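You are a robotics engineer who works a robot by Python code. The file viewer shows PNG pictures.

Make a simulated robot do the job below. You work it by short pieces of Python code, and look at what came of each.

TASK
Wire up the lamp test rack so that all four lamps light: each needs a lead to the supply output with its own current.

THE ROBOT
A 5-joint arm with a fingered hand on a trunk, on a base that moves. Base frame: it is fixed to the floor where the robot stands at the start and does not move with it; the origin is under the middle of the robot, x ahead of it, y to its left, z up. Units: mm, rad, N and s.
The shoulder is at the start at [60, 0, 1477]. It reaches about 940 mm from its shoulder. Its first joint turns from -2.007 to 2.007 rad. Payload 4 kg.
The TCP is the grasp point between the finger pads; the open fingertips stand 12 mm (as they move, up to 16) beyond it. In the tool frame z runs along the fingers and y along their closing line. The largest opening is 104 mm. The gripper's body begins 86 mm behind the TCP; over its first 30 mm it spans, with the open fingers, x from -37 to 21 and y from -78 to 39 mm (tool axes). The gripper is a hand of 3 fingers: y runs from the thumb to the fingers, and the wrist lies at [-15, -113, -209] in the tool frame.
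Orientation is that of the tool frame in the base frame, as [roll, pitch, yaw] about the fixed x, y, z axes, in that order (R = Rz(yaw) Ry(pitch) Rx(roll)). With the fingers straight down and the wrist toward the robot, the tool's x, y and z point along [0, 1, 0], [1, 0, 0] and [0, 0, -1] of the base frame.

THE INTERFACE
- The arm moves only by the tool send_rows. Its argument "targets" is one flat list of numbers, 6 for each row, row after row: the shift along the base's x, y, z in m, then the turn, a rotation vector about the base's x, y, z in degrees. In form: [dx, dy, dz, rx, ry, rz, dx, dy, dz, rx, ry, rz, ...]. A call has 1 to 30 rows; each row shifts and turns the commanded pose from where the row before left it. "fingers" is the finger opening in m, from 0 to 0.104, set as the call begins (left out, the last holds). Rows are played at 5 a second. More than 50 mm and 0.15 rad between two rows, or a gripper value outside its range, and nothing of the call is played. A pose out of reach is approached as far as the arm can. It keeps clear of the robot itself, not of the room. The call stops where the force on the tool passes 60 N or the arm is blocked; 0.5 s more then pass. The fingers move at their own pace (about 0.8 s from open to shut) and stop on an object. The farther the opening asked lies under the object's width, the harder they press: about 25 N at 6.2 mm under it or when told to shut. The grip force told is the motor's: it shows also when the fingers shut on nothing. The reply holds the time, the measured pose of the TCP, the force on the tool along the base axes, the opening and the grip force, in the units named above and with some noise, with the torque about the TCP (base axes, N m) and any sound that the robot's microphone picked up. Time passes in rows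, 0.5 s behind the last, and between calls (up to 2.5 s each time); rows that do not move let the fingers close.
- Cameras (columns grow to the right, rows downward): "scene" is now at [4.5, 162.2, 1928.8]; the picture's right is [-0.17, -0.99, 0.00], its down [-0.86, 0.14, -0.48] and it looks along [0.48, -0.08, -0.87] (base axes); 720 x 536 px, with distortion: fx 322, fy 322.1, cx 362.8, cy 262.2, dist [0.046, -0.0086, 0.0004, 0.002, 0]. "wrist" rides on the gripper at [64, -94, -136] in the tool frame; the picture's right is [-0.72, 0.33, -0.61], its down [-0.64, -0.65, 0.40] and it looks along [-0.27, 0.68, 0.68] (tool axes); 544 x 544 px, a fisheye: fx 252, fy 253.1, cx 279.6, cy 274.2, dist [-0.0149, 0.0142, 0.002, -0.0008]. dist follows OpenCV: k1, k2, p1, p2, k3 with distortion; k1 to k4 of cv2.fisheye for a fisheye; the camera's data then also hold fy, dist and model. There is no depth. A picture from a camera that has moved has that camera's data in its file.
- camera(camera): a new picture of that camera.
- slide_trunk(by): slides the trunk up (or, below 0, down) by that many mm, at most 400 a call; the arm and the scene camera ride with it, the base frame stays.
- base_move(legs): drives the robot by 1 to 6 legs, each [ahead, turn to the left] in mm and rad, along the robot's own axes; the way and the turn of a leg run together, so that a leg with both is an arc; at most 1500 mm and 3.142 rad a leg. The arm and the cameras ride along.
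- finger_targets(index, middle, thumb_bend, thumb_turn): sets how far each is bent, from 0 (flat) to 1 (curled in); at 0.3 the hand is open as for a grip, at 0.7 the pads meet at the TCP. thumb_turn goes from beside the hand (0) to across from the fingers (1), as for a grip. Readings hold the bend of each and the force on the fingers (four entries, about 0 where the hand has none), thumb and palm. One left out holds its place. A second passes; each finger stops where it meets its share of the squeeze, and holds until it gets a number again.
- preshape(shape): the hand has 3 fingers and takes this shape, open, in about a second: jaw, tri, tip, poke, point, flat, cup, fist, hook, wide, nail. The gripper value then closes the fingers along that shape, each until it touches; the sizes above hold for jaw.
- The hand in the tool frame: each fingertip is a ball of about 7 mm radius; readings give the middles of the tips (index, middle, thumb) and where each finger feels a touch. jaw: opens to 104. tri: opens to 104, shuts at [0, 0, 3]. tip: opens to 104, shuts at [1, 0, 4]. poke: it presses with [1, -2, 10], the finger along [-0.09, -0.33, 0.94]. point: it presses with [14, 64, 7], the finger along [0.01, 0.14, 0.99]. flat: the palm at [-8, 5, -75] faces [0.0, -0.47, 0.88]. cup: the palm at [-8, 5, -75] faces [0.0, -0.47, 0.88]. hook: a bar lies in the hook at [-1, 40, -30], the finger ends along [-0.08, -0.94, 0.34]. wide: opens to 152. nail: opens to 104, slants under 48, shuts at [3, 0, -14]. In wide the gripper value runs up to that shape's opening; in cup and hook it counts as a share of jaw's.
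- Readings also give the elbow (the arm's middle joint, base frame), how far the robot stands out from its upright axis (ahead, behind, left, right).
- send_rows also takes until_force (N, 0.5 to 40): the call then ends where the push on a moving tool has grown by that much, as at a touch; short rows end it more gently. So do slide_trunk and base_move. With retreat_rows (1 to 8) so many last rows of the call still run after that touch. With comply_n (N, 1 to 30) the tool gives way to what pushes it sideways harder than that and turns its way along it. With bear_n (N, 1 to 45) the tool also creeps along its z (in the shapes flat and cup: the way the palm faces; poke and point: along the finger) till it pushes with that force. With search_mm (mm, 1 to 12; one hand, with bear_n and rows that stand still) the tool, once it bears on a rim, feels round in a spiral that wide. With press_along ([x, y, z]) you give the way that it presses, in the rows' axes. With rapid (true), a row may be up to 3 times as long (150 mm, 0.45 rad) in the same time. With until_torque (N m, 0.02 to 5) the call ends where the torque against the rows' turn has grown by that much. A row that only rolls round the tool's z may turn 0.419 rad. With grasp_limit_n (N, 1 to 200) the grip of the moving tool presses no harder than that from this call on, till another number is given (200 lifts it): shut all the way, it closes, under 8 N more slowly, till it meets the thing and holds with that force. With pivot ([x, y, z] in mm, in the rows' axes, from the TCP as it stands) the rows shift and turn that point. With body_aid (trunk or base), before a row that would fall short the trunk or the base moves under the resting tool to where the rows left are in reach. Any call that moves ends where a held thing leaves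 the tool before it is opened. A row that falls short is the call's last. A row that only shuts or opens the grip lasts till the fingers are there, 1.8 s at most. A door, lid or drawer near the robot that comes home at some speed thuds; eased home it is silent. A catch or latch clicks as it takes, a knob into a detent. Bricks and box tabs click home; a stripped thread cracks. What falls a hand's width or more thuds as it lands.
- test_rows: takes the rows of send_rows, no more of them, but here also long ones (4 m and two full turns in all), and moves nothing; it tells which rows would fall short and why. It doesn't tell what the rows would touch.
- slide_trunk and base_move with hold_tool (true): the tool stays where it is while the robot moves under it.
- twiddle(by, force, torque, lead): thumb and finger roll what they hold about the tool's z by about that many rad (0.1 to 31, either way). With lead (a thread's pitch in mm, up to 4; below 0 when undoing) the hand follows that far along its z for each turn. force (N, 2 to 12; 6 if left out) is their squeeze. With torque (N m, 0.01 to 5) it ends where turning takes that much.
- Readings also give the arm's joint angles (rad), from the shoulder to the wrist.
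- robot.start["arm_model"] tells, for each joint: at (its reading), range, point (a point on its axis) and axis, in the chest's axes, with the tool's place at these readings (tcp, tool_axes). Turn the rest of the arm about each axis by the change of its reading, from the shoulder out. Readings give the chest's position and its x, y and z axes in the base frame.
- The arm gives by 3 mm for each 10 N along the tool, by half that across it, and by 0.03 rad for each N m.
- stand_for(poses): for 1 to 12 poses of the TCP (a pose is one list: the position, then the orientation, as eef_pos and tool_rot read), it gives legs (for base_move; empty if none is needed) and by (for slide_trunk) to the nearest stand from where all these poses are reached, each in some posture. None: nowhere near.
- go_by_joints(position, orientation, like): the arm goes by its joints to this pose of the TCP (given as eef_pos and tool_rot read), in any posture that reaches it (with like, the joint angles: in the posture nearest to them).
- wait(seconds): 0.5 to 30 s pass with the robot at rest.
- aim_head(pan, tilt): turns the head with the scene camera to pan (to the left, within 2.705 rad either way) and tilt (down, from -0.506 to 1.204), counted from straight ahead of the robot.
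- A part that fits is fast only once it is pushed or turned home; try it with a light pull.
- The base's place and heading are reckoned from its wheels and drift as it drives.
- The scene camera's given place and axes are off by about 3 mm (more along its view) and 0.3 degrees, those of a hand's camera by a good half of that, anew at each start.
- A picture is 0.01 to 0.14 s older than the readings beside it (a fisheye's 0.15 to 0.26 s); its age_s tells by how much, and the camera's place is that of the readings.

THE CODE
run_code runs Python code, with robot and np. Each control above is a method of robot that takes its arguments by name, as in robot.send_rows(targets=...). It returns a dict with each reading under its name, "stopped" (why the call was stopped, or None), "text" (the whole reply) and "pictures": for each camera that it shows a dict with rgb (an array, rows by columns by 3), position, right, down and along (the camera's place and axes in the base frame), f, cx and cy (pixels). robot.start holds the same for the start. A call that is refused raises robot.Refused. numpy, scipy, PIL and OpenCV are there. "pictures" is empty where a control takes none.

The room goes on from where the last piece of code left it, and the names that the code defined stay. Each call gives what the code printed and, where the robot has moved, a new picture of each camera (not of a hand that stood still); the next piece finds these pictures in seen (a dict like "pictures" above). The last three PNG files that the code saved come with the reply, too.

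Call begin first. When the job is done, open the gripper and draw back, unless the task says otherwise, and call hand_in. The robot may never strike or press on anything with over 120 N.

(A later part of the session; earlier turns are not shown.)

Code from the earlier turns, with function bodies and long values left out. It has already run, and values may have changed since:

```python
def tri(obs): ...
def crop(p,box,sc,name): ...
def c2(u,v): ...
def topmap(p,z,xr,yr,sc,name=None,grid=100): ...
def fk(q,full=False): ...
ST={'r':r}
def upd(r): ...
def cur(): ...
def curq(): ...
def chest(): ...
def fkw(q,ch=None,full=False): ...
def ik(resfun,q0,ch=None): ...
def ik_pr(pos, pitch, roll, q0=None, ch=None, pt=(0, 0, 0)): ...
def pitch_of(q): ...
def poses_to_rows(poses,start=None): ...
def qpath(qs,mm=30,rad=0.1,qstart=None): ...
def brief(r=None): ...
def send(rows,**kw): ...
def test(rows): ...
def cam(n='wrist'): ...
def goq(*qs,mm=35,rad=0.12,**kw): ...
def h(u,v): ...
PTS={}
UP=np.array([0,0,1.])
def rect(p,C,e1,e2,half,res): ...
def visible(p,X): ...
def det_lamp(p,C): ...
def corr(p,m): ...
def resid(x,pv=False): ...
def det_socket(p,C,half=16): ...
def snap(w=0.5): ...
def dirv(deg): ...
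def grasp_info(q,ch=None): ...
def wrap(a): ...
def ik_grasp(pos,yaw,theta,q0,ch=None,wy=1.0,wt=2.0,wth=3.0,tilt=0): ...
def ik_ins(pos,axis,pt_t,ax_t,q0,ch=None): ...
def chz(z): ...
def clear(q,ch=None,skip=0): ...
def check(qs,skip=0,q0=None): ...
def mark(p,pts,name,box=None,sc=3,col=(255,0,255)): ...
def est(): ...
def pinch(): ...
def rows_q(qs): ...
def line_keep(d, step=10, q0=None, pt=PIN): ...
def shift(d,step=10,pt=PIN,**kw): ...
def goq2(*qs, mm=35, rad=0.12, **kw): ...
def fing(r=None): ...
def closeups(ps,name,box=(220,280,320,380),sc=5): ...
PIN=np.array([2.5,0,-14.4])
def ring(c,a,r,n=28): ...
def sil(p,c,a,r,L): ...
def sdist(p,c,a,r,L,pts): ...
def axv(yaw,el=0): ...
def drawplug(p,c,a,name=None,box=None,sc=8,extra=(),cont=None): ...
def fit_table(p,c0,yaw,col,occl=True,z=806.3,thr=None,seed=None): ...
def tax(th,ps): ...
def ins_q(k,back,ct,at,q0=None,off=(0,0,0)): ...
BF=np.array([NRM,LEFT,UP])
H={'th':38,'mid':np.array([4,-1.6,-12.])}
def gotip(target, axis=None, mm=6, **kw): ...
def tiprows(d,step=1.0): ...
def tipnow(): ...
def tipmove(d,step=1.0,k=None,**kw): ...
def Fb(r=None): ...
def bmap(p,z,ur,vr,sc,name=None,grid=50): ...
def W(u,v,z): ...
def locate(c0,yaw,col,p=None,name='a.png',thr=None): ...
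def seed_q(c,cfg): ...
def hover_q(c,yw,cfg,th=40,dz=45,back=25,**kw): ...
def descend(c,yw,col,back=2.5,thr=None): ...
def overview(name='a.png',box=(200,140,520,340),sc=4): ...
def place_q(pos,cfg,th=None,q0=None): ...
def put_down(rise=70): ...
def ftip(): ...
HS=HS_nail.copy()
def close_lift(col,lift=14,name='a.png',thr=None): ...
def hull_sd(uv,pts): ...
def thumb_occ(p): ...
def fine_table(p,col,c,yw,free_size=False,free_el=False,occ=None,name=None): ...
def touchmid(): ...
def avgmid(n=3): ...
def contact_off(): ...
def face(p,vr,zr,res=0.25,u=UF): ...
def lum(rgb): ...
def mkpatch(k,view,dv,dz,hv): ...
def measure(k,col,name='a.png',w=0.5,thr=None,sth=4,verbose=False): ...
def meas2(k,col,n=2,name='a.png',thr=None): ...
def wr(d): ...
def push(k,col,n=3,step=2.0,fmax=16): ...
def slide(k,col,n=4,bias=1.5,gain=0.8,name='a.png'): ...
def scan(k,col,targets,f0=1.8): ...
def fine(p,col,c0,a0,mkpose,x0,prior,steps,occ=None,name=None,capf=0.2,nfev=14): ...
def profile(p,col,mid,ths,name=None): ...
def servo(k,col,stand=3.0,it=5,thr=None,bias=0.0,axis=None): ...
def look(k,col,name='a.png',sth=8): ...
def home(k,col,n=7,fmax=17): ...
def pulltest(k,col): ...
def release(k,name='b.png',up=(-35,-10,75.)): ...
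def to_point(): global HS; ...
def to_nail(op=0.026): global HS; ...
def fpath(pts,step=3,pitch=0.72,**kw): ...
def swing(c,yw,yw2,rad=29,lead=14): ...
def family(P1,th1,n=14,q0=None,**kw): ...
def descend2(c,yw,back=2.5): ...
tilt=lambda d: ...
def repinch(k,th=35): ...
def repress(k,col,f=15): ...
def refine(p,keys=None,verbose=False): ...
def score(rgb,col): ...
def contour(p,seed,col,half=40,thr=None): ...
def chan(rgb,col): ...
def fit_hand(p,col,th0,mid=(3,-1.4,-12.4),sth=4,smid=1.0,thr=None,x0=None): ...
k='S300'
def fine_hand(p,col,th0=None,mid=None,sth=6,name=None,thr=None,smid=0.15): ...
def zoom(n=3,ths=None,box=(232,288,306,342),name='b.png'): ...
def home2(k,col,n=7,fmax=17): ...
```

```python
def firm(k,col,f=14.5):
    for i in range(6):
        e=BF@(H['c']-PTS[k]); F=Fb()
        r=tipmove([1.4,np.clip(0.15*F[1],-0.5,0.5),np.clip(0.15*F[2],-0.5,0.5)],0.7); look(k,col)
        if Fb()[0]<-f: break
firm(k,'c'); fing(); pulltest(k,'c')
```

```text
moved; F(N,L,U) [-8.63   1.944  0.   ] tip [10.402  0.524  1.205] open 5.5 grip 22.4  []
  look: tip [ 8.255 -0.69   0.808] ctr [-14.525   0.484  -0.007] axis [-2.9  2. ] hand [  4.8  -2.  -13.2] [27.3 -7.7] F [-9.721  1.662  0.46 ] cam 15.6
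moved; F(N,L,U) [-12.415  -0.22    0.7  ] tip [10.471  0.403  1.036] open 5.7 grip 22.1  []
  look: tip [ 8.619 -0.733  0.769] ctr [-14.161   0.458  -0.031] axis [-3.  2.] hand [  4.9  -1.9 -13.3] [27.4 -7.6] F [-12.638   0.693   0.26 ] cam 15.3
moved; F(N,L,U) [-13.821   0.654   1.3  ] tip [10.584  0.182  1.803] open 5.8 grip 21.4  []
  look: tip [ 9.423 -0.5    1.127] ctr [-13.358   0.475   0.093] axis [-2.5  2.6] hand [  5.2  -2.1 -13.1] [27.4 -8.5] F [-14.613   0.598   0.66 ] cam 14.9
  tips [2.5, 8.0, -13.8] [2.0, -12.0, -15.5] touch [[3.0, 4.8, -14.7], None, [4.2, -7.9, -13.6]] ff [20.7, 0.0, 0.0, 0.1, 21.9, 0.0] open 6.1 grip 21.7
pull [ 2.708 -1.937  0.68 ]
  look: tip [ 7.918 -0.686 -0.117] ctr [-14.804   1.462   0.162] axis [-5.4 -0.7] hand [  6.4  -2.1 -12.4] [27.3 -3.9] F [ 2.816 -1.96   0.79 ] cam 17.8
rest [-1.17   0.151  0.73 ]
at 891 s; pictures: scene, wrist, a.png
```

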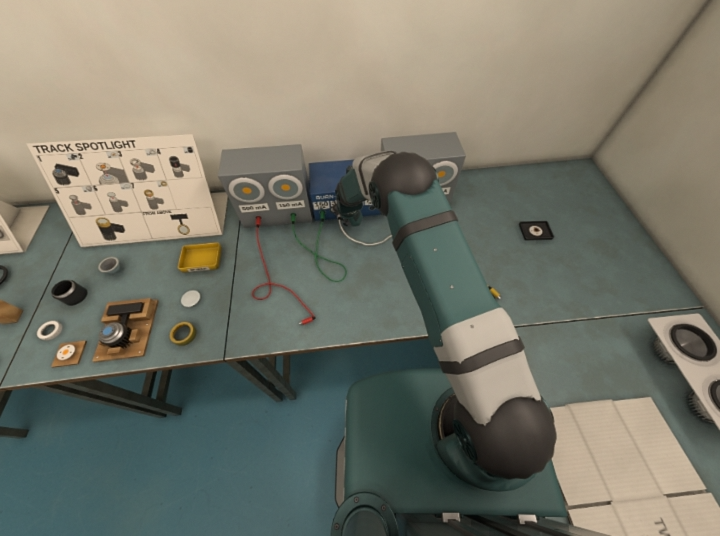

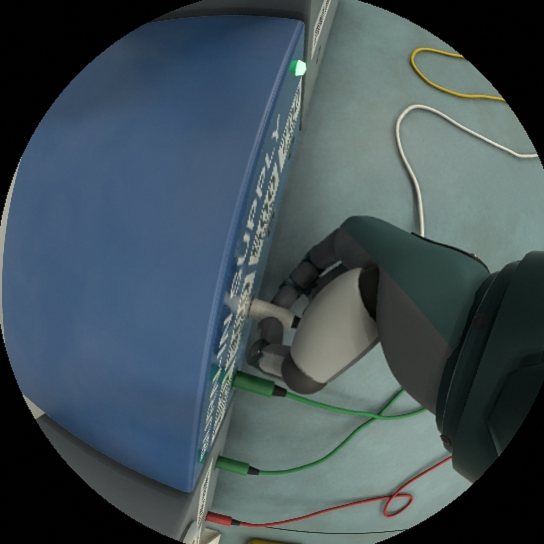

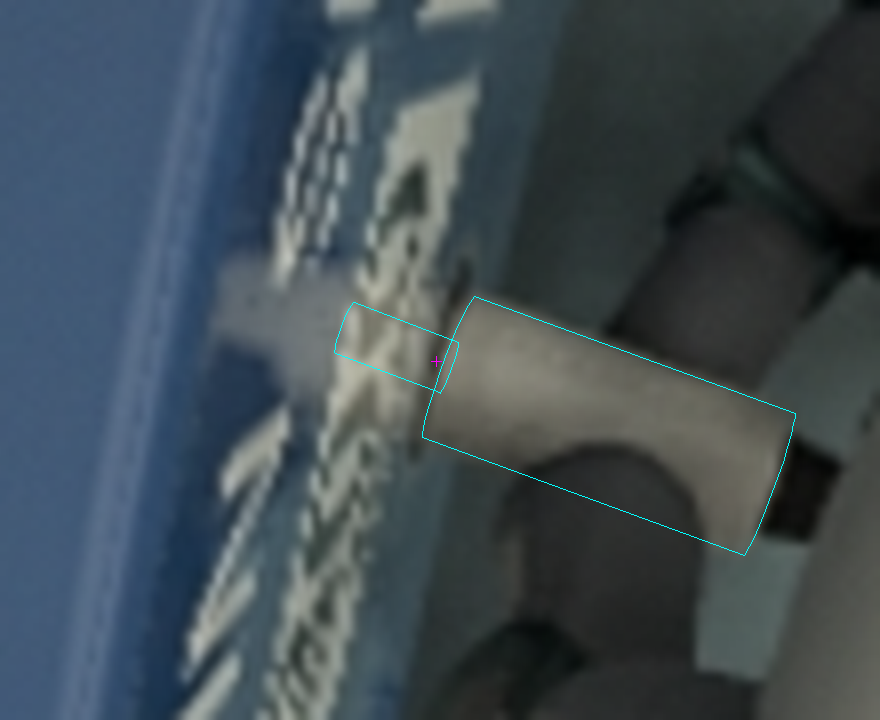

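```python
def press_end(k,col,f=13):
    for i in range(8):
        F=Fb(); r=send(tiprows([1.5,np.clip(0.15*F[1],-0.5,0.5),np.clip(0.15*F[2],-0.5,0.5)],0.75)); upd(robot.wait(seconds=0.5))
        h=[l for l in (r['text']+'\n'+ST['r']['text']).split('\n') if 'heard' in l]
        if h: print(h)
        if Fb()[0]<-f: break
    look(k,col)
    for i in range(8):
        F=Fb()
        if F[0]>-3.5: break
        r=send(tiprows([-1.4 if F[0]<-7 else -0.9,np.clip(0.2*F[1],-0.5,0.5),np.clip(0.2*F[2],-0.5,0.5)],0.7)); upd(robot.wait(seconds=0.5))
    look(k,col)
press_end(k,'c'); release(k,up=(-25,-5,45.)); upd(robot.send_rows(targets=[0]*12,fingers=0.026)); s_=overview('c.png')
```

```text
look: tip [13.373 -0.666  1.473] ctr [-9.395 -0.132 -0.042] axis [-1.3  3.8] hand [  7.8  -2.8 -11.6] [ 27.4 -10.1] F [-16.213  -0.308   0.43 ] cam 14.0
  look: tip [ 9.841 -0.602  1.365] ctr [-12.94    0.135   0.147] axis [-1.9  3.1] hand [  6.6  -2.2 -12.4] [27.4 -9. ] F [-3.622  1.372 -0.89 ] cam 16.2
  tips [2.1, 18.4, -12.9] [1.5, -18.3, -14.4] touch [None, [-11.9, 2.9, -24.1], None] ff [0.0, 2.9, 0.0, 0.1, 0.0, 0.1] open 21.2 grip 0.0
t 911.0 pos [683.3, 236.0, 862.4] q [-0.335  1.005  1.473  0.321  2.264] F [-0.1, -0.1, -0.5] open 20.9 grip 0.1  
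t 913.6 pos [658.8, 229.0, 905.3] q [-0.339  0.859  1.616  0.323  2.265] F [-0.2, -0.3, -0.4] open 20.9 grip 0.1
at 915 s; pictures: scene, wrist, a.png, b.png, c.png
```

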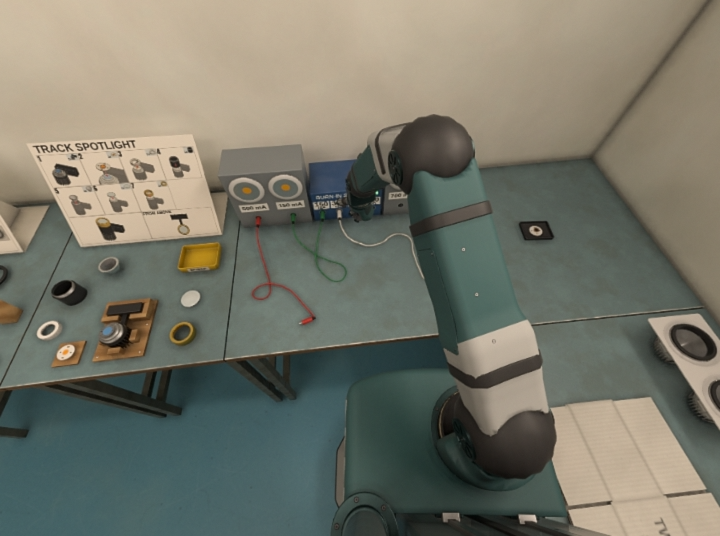

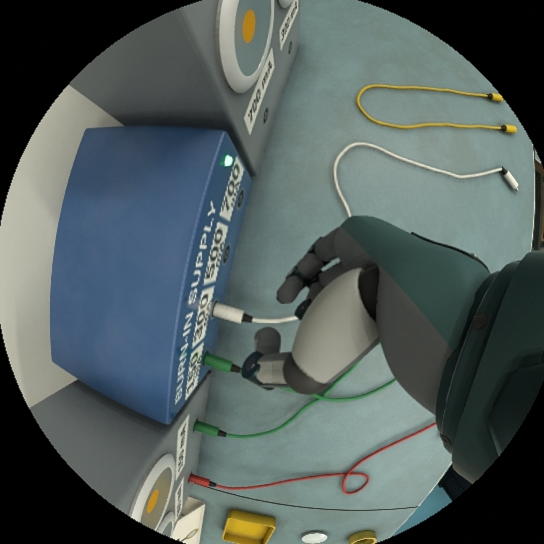

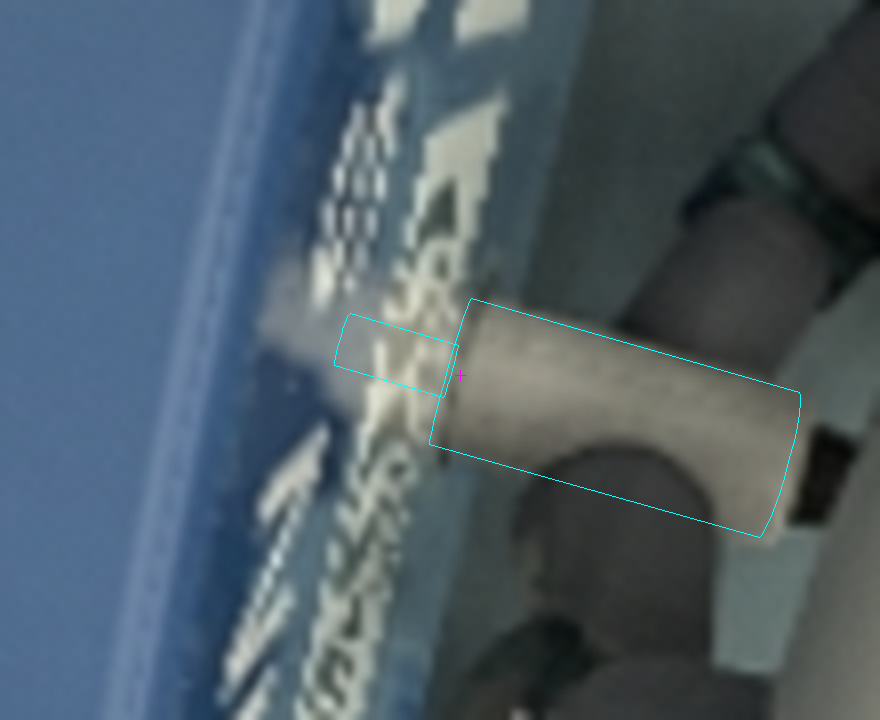

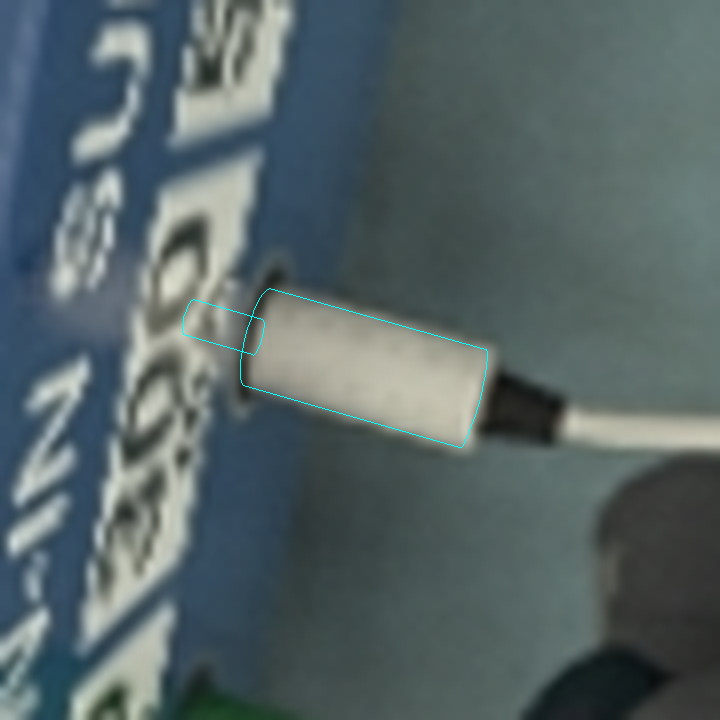

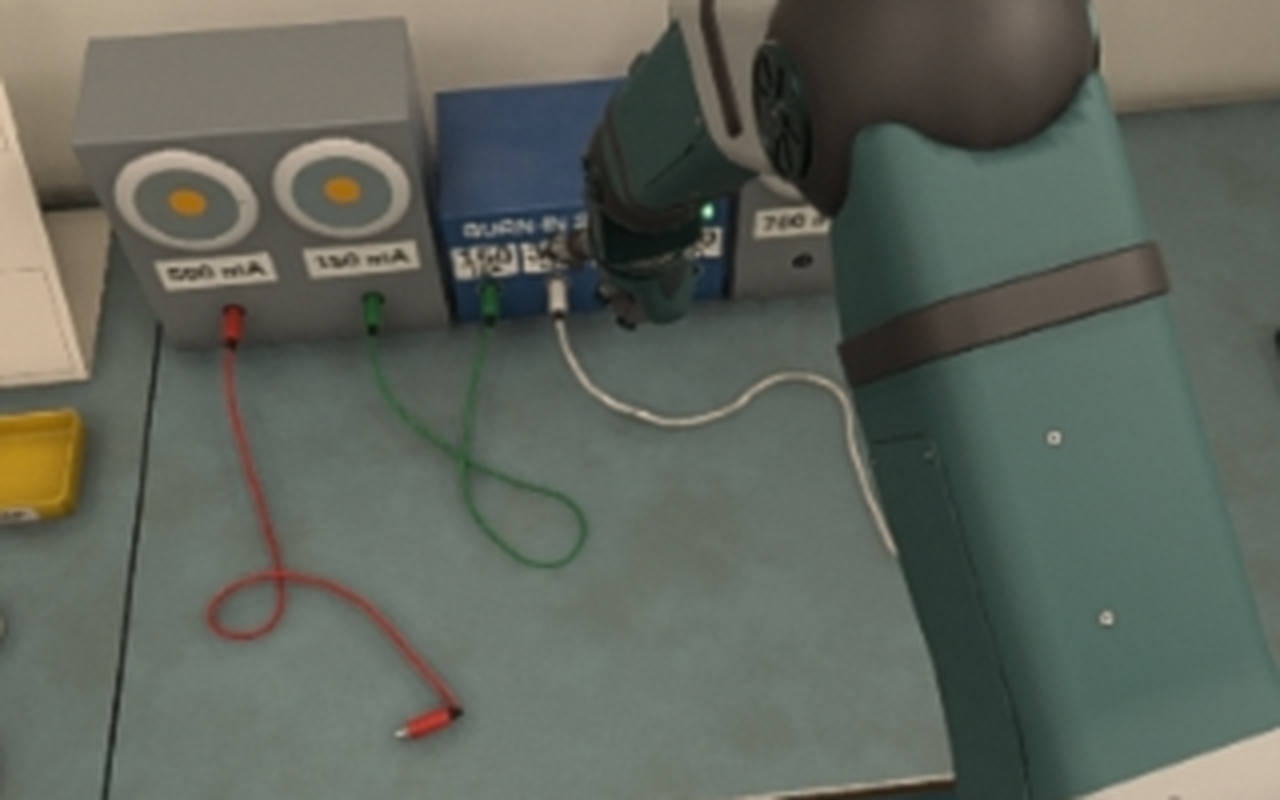

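```python
c=W(384,286,806.3); yw=110
qm=place_q(np.array([480,280,910.]),1,th=38); q=hover_q(c,yw,1,th=36,dz=40,back=20,wth=8); check([qm,q]); goq2(qm,q,mm=25,rad=0.1); brief()
p=snap(); c,yw=locate(c,yw,'r',p,'a.png'); bmap(p,803,(340,460),(230,350),6,'b.png',grid=20)
```

```text
place q [-0.525  0.75   2.294 -0.792  0.915] {'yaw': 80.9, 'theta': 38.0, 'ytilt': -0.0}
grasp q [-0.74   0.943  2.413 -1.085  0.873] {'yaw': 94.7, 'theta': 35.8, 'ytilt': 0.2}
clear bench 35 (5) rack 45 (5)
t 920.1 pos [352.5, 316.0, 833.8] q [-0.74   0.939  2.417 -1.084  0.869] F [-0.3, -0.6, -0.1] open 25.1 grip 0.0  
plug [347.013 330.298 806.3  ] bench [383.943 286.535 806.3  ] yaw 112.4
at 921 s; pictures: scene, wrist, a.png, b.png
```

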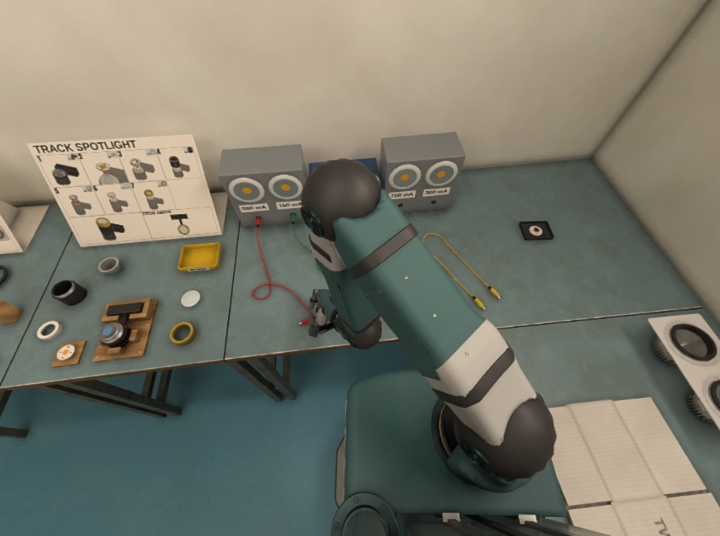

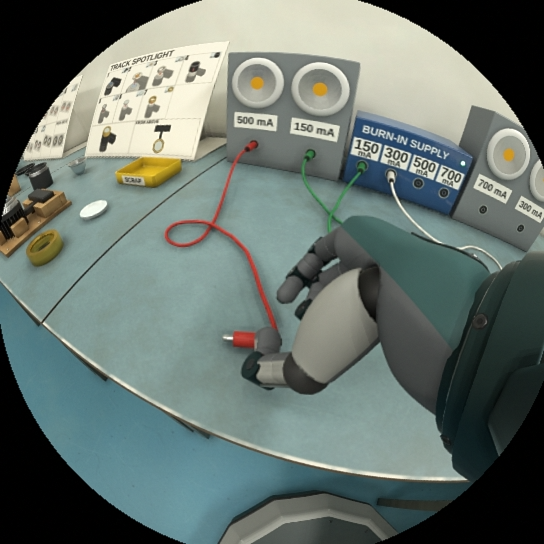

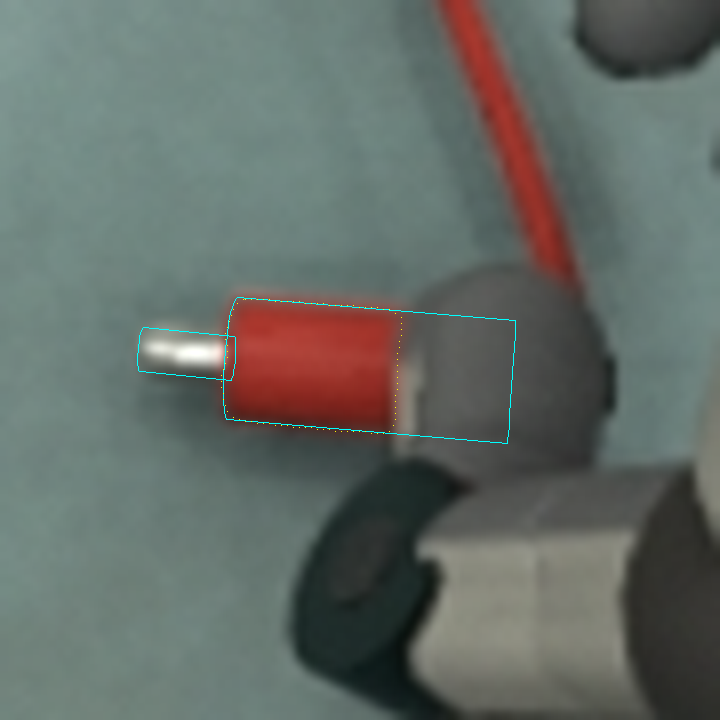

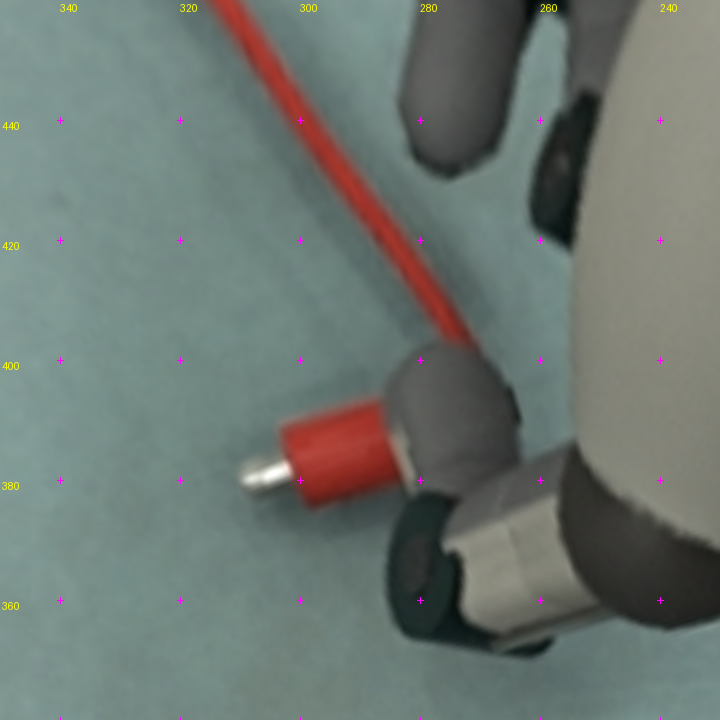

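```python
upd(robot.send_rows(targets=[0]*12,fingers=0.022))
q=hover_q(c,yw,1,th=22,dz=24,back=8,wth=8); check([q]); goq2(q,mm=8)
descend2(c,yw,back=3.0)
r=upd(robot.send_rows(targets=[0]*6*3,bear_n=3,press_along=[0,0,-1])); pa=snap(0); fing()
r=upd(robot.send_rows(targets=[0]*6*5,fingers=0,grasp_limit_n=5,bear_n=3,press_along=[0,0,-1])); brief(); fing()
pb=snap(); print(pinch())
r=shift([0,0,4],2); fing(); print(avgmid(2)); pc=snap(0)
closeups([pa,pb,pc],'a.png',box=(220,260,330,370),sc=4)
```

```text
grasp q [-0.772  0.899  2.341 -0.836  0.589] {'yaw': 107.9, 'theta': 21.9, 'ytilt': 0.1}
clear bench 19 (5) rack 229 (3)
corr [-0.266 -0.678  0.   ] {'yaw': np.float64(107.92177440857199), 'theta': np.float64(22.373763792077742), 'ytilt': np.float64(-0.15733278600211353)}
t 926.1 pos [346.6, 330.4, 794.1] q [-0.782  0.976  2.297 -0.867  0.602] F [-0.4, 0.1, -0.1] open 21.8 grip 0.0 STOP: stopped in row 7: the force on the tool changed by as much as was asked; the commanded pose now lies on the row's line, as far along as the tool got
  tips [2.2, 18.5, -13.7] [3.1, -18.8, -15.9] touch [None, None, [-2.1, -21.1, -6.6]] ff [0.1, 0.1, 0.0, 0.1, 0.6, 0.1] open 21.8 grip 0.0
pinch [347.635 327.136 808.028]
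  tips [3.4, 18.5, -14.2] [3.1, -18.9, -16.5] touch [[-3.3, 20.8, -7.9], None, [-2.3, -20.8, -7.5]] ff [1.2, 0.0, 0.0, 0.1, 2.2, 0.0] open 22.7 grip 0.0
t 928.8 pos [346.8, 330.1, 794.1] q [-0.78   0.977  2.295 -0.871  0.602] F [0.73, -0.02, 2.8] open 8.5 grip 5.1  
  tips [4.3, 10.1, -14.2] [2.4, -12.7, -15.6] touch [[4.5, 5.3, -12.5], None, [2.4, -8.6, -14.5]] ff [3.6, 0.0, 0.0, 0.1, 4.4, 0.1] open 8.5 grip 5.1
[347.986 327.541 808.132]
  tips [2.8, 9.5, -13.7] [2.4, -12.7, -15.6] touch [[4.5, 5.1, -13.0], None, [2.0, -8.3, -13.5]] ff [4.2, 0.1, 0.0, 0.0, 4.3, 0.0] open 8.4 grip 5.1
[  2.975  -1.25  -13.525]
at 931 s; pictures: scene, wrist, a.png
```

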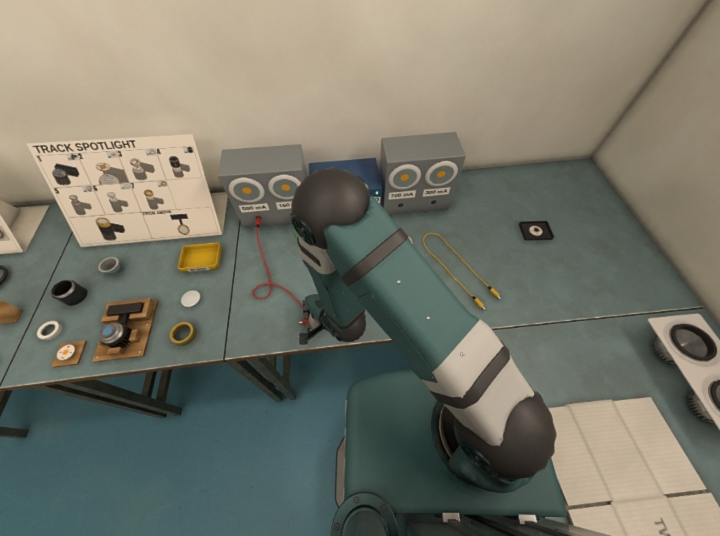

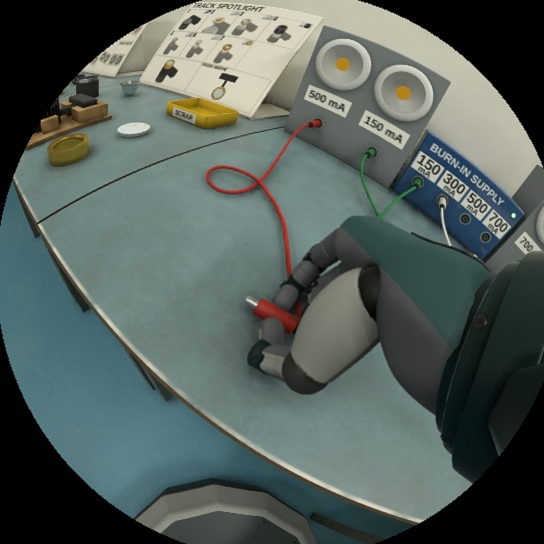

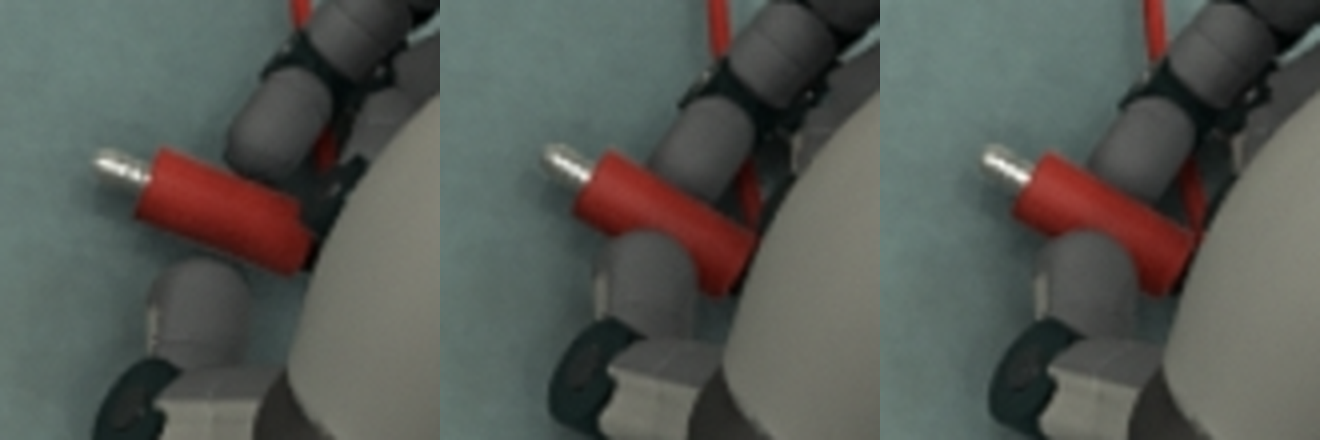

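```python
r=family(np.array([350,345,811.0]),48,12,until_force=6); brief(); fing(); ps=[snap()]; print(pinch(),Fb())
for i in range(4):
    if Fb()[2]>2.5 or pinch()[2]<808.8: break
    r=shift([0,0,-1.2],0.6); p=snap(); print(pinch(),Fb()); fing()
ps.append(snap())
r=upd(robot.send_rows(targets=[0]*6*3,fingers=0,grasp_limit_n=12))
r=shift([0,0,20],4); fing(); print(avgmid(3)); p=snap(); ps.append(p)
closeups(ps,'a.png',box=(220,260,330,370),sc=4); o=profile(p,'r',H['mid'],range(19,45,3))
```

```text
t 933.9 pos [350.2, 353.5, 800.8] q [-0.801  1.164  2.276 -1.311  1.075] F [0.6, 0.2, 0.2] open 8.1 grip 5.3  
  tips [2.8, 9.5, -13.7] [2.4, -12.7, -15.6] touch [[2.9, 5.1, -13.3], None, [1.8, -8.6, -14.6]] ff [4.5, 0.0, 0.1, 0.0, 4.4, 0.1] open 8.1 grip 5.3
[350.762 344.312 812.497] [0.24  0.233 0.27 ]
[350.273 343.67  811.722] [-0.384  0.076  0.67 ]
  tips [2.8, 9.5, -13.7] [2.4, -12.7, -15.6] touch [[3.2, 5.3, -13.1], None, [2.0, -8.3, -13.7]] ff [4.4, 0.0, 0.0, 0.0, 4.5, 0.1] open 8.1 grip 5.4
[350.55  344.858 811.115] [-0.272  0.415  2.47 ]
  tips [2.8, 9.5, -13.7] [2.4, -12.7, -15.6] touch [[3.0, 5.0, -13.1], None, [2.2, -7.5, -14.3]] ff [4.8, 0.0, 0.0, 0.1, 5.1, 0.1] open 8.1 grip 5.4
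[350.6   344.808 811.115] [-0.247  1.047  2.51 ]
  tips [2.8, 9.5, -13.7] [2.4, -12.7, -15.6] touch [[2.9, 4.5, -13.1], None, [3.1, -7.6, -14.2]] ff [4.8, 0.1, 0.0, 0.1, 5.1, 0.0] open 8.1 grip 5.1
  tips [4.3, 9.2, -12.7] [1.1, -13.4, -15.0] touch [[3.9, 5.0, -13.8], None, [2.6, -7.7, -12.4]] ff [10.4, 0.0, 0.0, 0.1, 10.3, 0.0] open 6.4 grip 12.5
[  3.4   -1.6  -12.95]
 th 19 psi -9.5 scale 0.999 cost 200.2
 th 22 psi -7.5 scale 1.003 cost 190.1
 th 25 psi -5.4 scale 1.005 cost 192.4
 th 28 psi -3.2 scale 1.005 cost 194.2
 th 31 psi -1.1 scale 1.008 cost 206.4
 th 34 psi 1.1 scale 1.014 cost 230.5
 th 37 psi 3.1 scale 1.022 cost 260.2
 th 40 psi 5.4 scale 1.036 cost 293.3
 th 43 psi 7.5 scale 1.052 cost 325.3
at 942 s; pictures: scene, wrist, a.png
```

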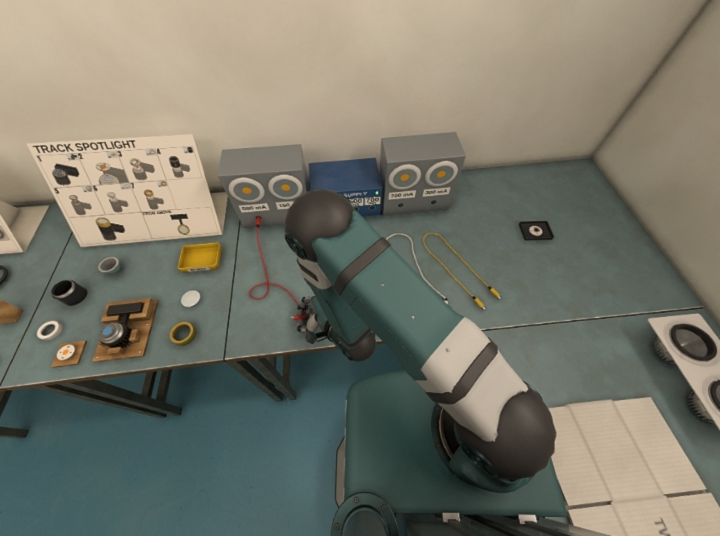

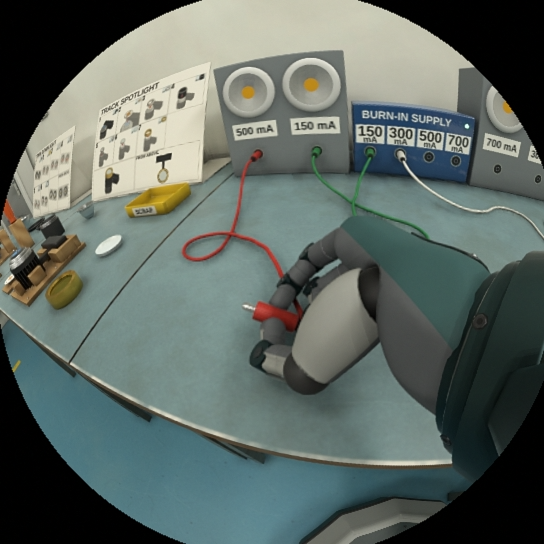

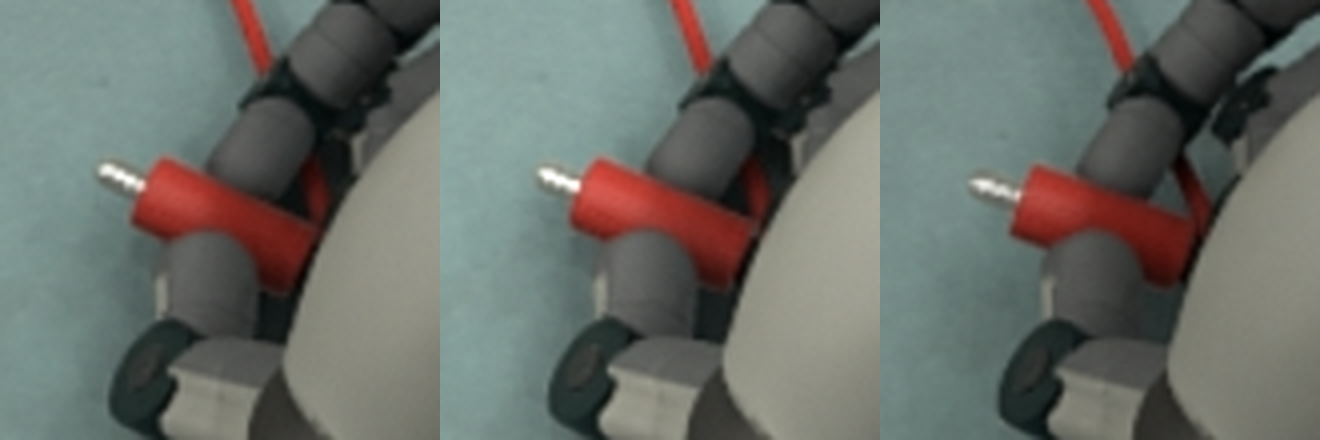

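```python
H['th']=26; ct,at,an,e=fine_hand(p,'r',sth=2); H.update(ct=ct,at=at); print(ct,an,(ct-PIN)@at); drawplug(p,p['tcp']+p['R']@ct,p['R']@at,'a.png')
k='S500'; H['k']=k
qi=ins_q(k,-9,ct,at,np.array([-0.3,1.1,1.5,0,2.3])); print(qi,clear(qi,skip=2))
P_,R_=fkw(qi)
for i,h_ in enumerate(HS): print(i,(BF@(P_+R_@h_[:3]-PTS[k])).round(1),h_[3])
```

```text
[  2.621  -2.415 -12.684] [25.308 -5.19 ] 1.0578200518888508
[-0.274  1.112  1.322  0.414  2.082] ((np.float64(20.056256659724454), '3'), (np.float64(0.25141670480604716), '5'))
0 [-15.6 -13.4 -11. ] 8.0
1 [-12.9   8.1   9.7] 9.0
2 [-32.2 -50.2 -15.5] 9.0
3 [-22.4 -32.  -16.9] 8.0
4 [-43.3 -55.2  17.3] 13.0
5 [-11.7  25.   25.3] 11.0
6 [-26.9  14.   56.1] 14.0
7 [-41.   -8.7  74.4] 20.0
8 [-41.  -15.9  16.6] 9.0
9 [-42.7 -26.4  -4.1] 10.0
10 [-54.7 -46.9  10.2] 13.0
11 [-61.7 -57.3  48.1] 30.0
12 [-56.4 -15.6  88.1] 30.0
13 [-73.2 -26.6 104.7] 46.0
14 [-83.2 -28.3 138.2] 46.0
15 [-103.3  -31.5  205.2] 55.0
16 [ -2.8 -29.6 162.4] 22.0
at 942 s; pictures: a.png
```

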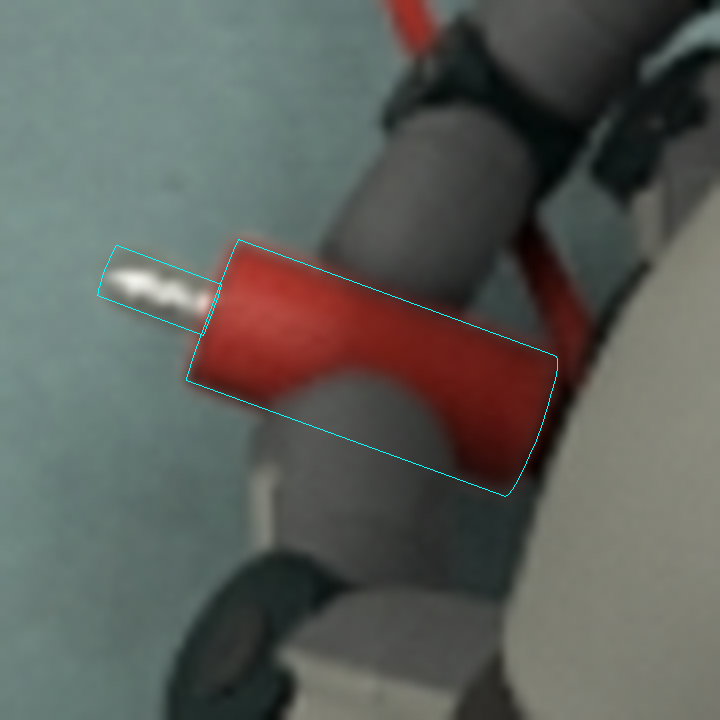

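```python
r=upd(robot.send_rows(targets=[0]*6*2,fingers=0,grasp_limit_n=6))
r=family(W(385,330,818),44,6); r=family(W(385,390,816),44,8); r=family(W(395,445,815),46,8); brief(); fing()
r=shift([0,0,-8],1,until_force=2.2); brief(); print(pinch()); pa=snap()
r=upd(robot.send_rows(targets=[0,0,0.001,0,0,0]+[0]*12,fingers=0.024)); fing(); pb=snap(); gi=grasp_info(curq()); print(gi); P0=pinch()
r=shift([0,0,16],3); r=shift(-axv(np.radians(gi['yaw']))*20-dirv(gi['yaw']-90)*8+UP*2,5); p=snap()
closeups([pa,pb,p],'b.png',box=(200,270,330,370),sc=4)
c,yw=locate(P0,gi['yaw'],'r',p,'a.png')
```

```text
t 948.5 pos [337.8, 496.2, 802.8] q [-0.993  1.129  1.974 -0.942  1.04 ] F [0.6, 0.1, -1.0] open 6.5 grip 6.3  
  tips [4.2, 8.9, -12.7] [1.1, -13.4, -15.0] touch [[2.9, 4.6, -12.7], None, [1.9, -7.8, -14.1]] ff [6.8, 0.0, 0.1, 0.0, 6.9, 0.1] open 6.5 grip 6.3
t 950.2 pos [337.5, 496.1, 799.0] q [-0.993  1.14   1.962 -0.941  1.04 ] F [0.1, 0.4, 1.1] open 6.4 grip 6.4 STOP: stopped in row 6: the force on the tool changed by as much as was asked; the commanded pose now lies on the row's line, as far along as the tool got
[340.199 488.151 810.753]
  tips [2.1, 19.9, -14.8] [2.1, -19.6, -14.1] touch [None, [-11.9, 2.3, -23.8], None] ff [0.0, 1.1, 0.0, 0.0, 0.1, 0.0] open 24.7 grip 0.1
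{'yaw': np.float64(103.36740834009528), 'theta': np.float64(45.799551991998), 'ytilt': np.float64(0.09854782842067661)}
plug [341.461 497.278 806.3  ] bench [398.354 452.984 806.3  ] yaw 101.0
at 956 s; pictures: scene, wrist, b.png, a.png
```

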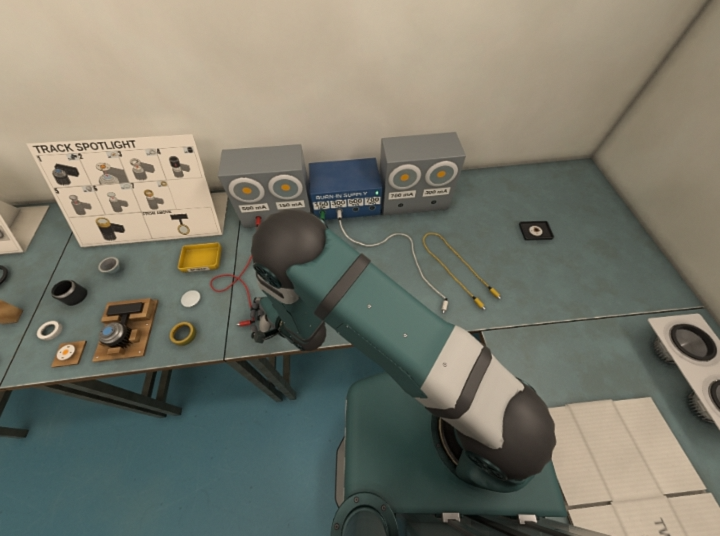

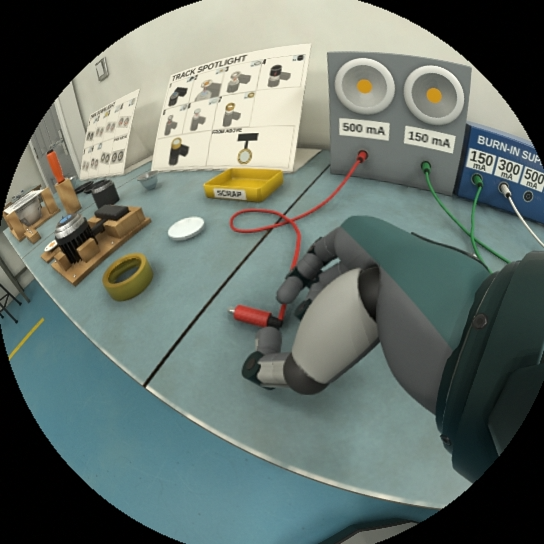

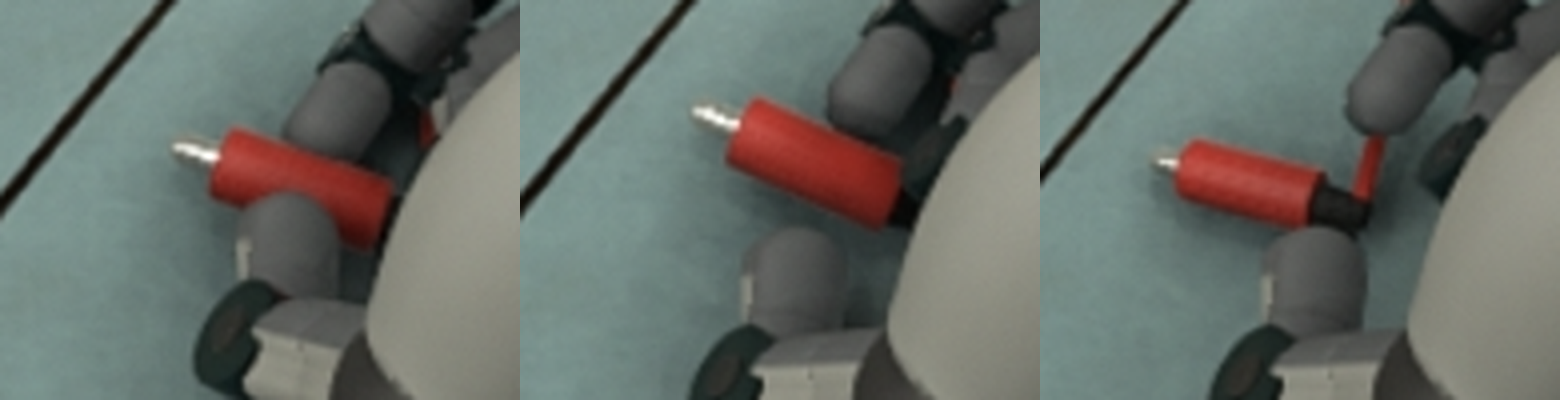

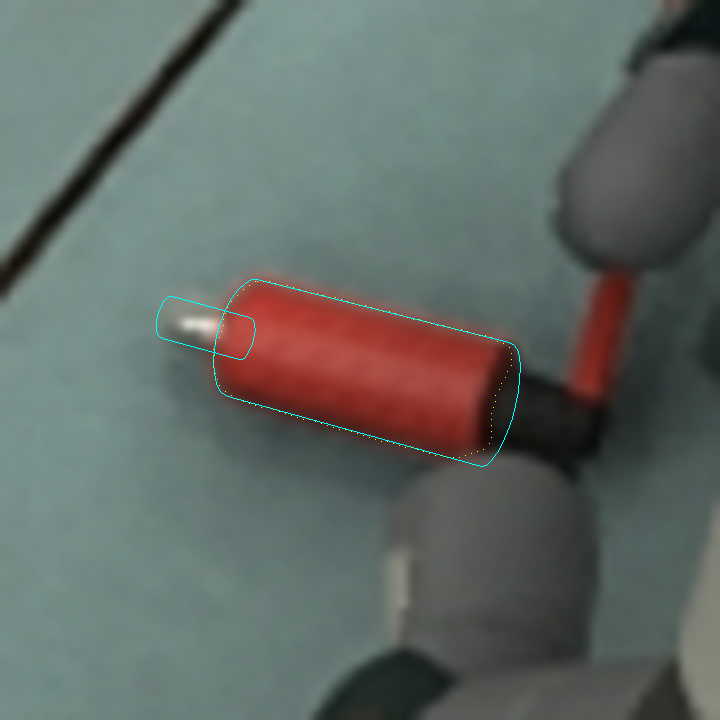

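```python
def pick(c,yw,cfg,th=41,back=4.5,op=0.024):
    upd(robot.send_rows(targets=[0]*12,fingers=op))
    q,e=ik_grasp(c-axv(np.radians(yw))*back+UP*22,yw,th,curq(),wt=6,wth=8); print(q,{a:round(float(b),1) for a,b in grasp_info(q).items()}); check([q]); goq2(q,mm=8)
    descend2(c,yw,back=back)
    r=upd(robot.send_rows(targets=[0]*6*3,bear_n=3,press_along=[0,0,-1])); pa=snap(0); fing()
    r=upd(robot.send_rows(targets=[0]*6*5,fingers=0,grasp_limit_n=5,bear_n=3,press_along=[0,0,-1])); brief(); fing()
    for g in (7,9):
        if r['opening']>13: r=upd(robot.send_rows(targets=[0]*6*5,fingers=0,grasp_limit_n=g,bear_n=1.5,press_along=[0,0,-1])); brief(); fing()
    pb=snap(); print(pinch())
    r=shift([0,0,10],3); fing(); print(avgmid(3)); pc=snap(0)
    closeups([pa,pb,pc],'a.png',box=(220,260,330,370),sc=4); return pc
p=pick(c,yw,1,th=42); o=profile(p,'r',H['mid'],range(19,45,3))
```

```text
[-0.995  1.065  1.979 -0.838  0.983] {'yaw': 105.4, 'theta': 42.0, 'ytilt': -0.1}
clear bench 17 (5) rack 71 (3)
corr [-0.56   2.877  0.   ] {'yaw': np.float64(105.1327794769999), 'theta': np.float64(42.119364107729744), 'ytilt': np.float64(0.05165676327682281)}
t 961.2 pos [341.1, 500.3, 796.7] q [-0.993  1.124  1.941 -0.86   0.983] F [1.1, -0.8, 0.8] open 24.3 grip 0.0 STOP: stopped in row 7: the force on the tool changed by as much as was asked; the commanded pose now lies on the row's line, as far along as the tool got
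  tips [2.5, 18.8, -14.4] [2.1, -19.6, -14.1] touch [None, [-11.4, -1.5, -25.5], None] ff [0.0, 0.9, 0.1, 0.0, 0.0, 0.0] open 24.3 grip 0.0
pinch [343.311 492.555 808.738]
  tips [2.5, 18.8, -14.4] [2.1, -19.6, -14.1] touch [None, [-11.4, -0.5, -24.7], [-1.4, -23.1, -8.1]] ff [0.1, 0.9, 0.0, 0.1, 0.5, 0.0] open 24.3 grip 0.0
t 964.5 pos [340.1, 501.6, 794.8] q [-0.997  1.127  1.937 -0.86   0.984] F [-0.18, 0.18, 2.52] open 7.3 grip 3.8  
  tips [4.2, 9.0, -13.7] [3.6, -13.2, -15.3] touch [[3.8, 4.9, -14.0], None, [2.0, -8.8, -13.7]] ff [6.5, 0.0, 0.1, 0.0, 7.1, 0.1] open 7.3 grip 3.8
[342.577 494.01  807.792]
  tips [3.2, 9.9, -12.4] [3.6, -13.2, -15.3] touch [[4.2, 4.8, -12.1], None, [3.7, -8.8, -14.3]] ff [4.5, 0.0, 0.0, 0.0, 4.6, 0.1] open 5.4 grip 3.1
[  3.633  -1.25  -12.883]
 th 19 psi -5.1 scale 1.016 cost 28.9
 th 22 psi -2.8 scale 1.018 cost 28.0
 th 25 psi -0.7 scale 1.017 cost 33.0
 th 28 psi 1.5 scale 1.021 cost 51.4
 th 31 psi 3.7 scale 1.026 cost 74.4
 th 34 psi 5.9 scale 1.032 cost 107.9
 th 37 psi 7.9 scale 1.045 cost 146.2
 th 40 psi 9.7 scale 1.059 cost 188.1
 th 43 psi 11.8 scale 1.087 cost 213.8
at 968 s; pictures: scene, wrist, a.png
```

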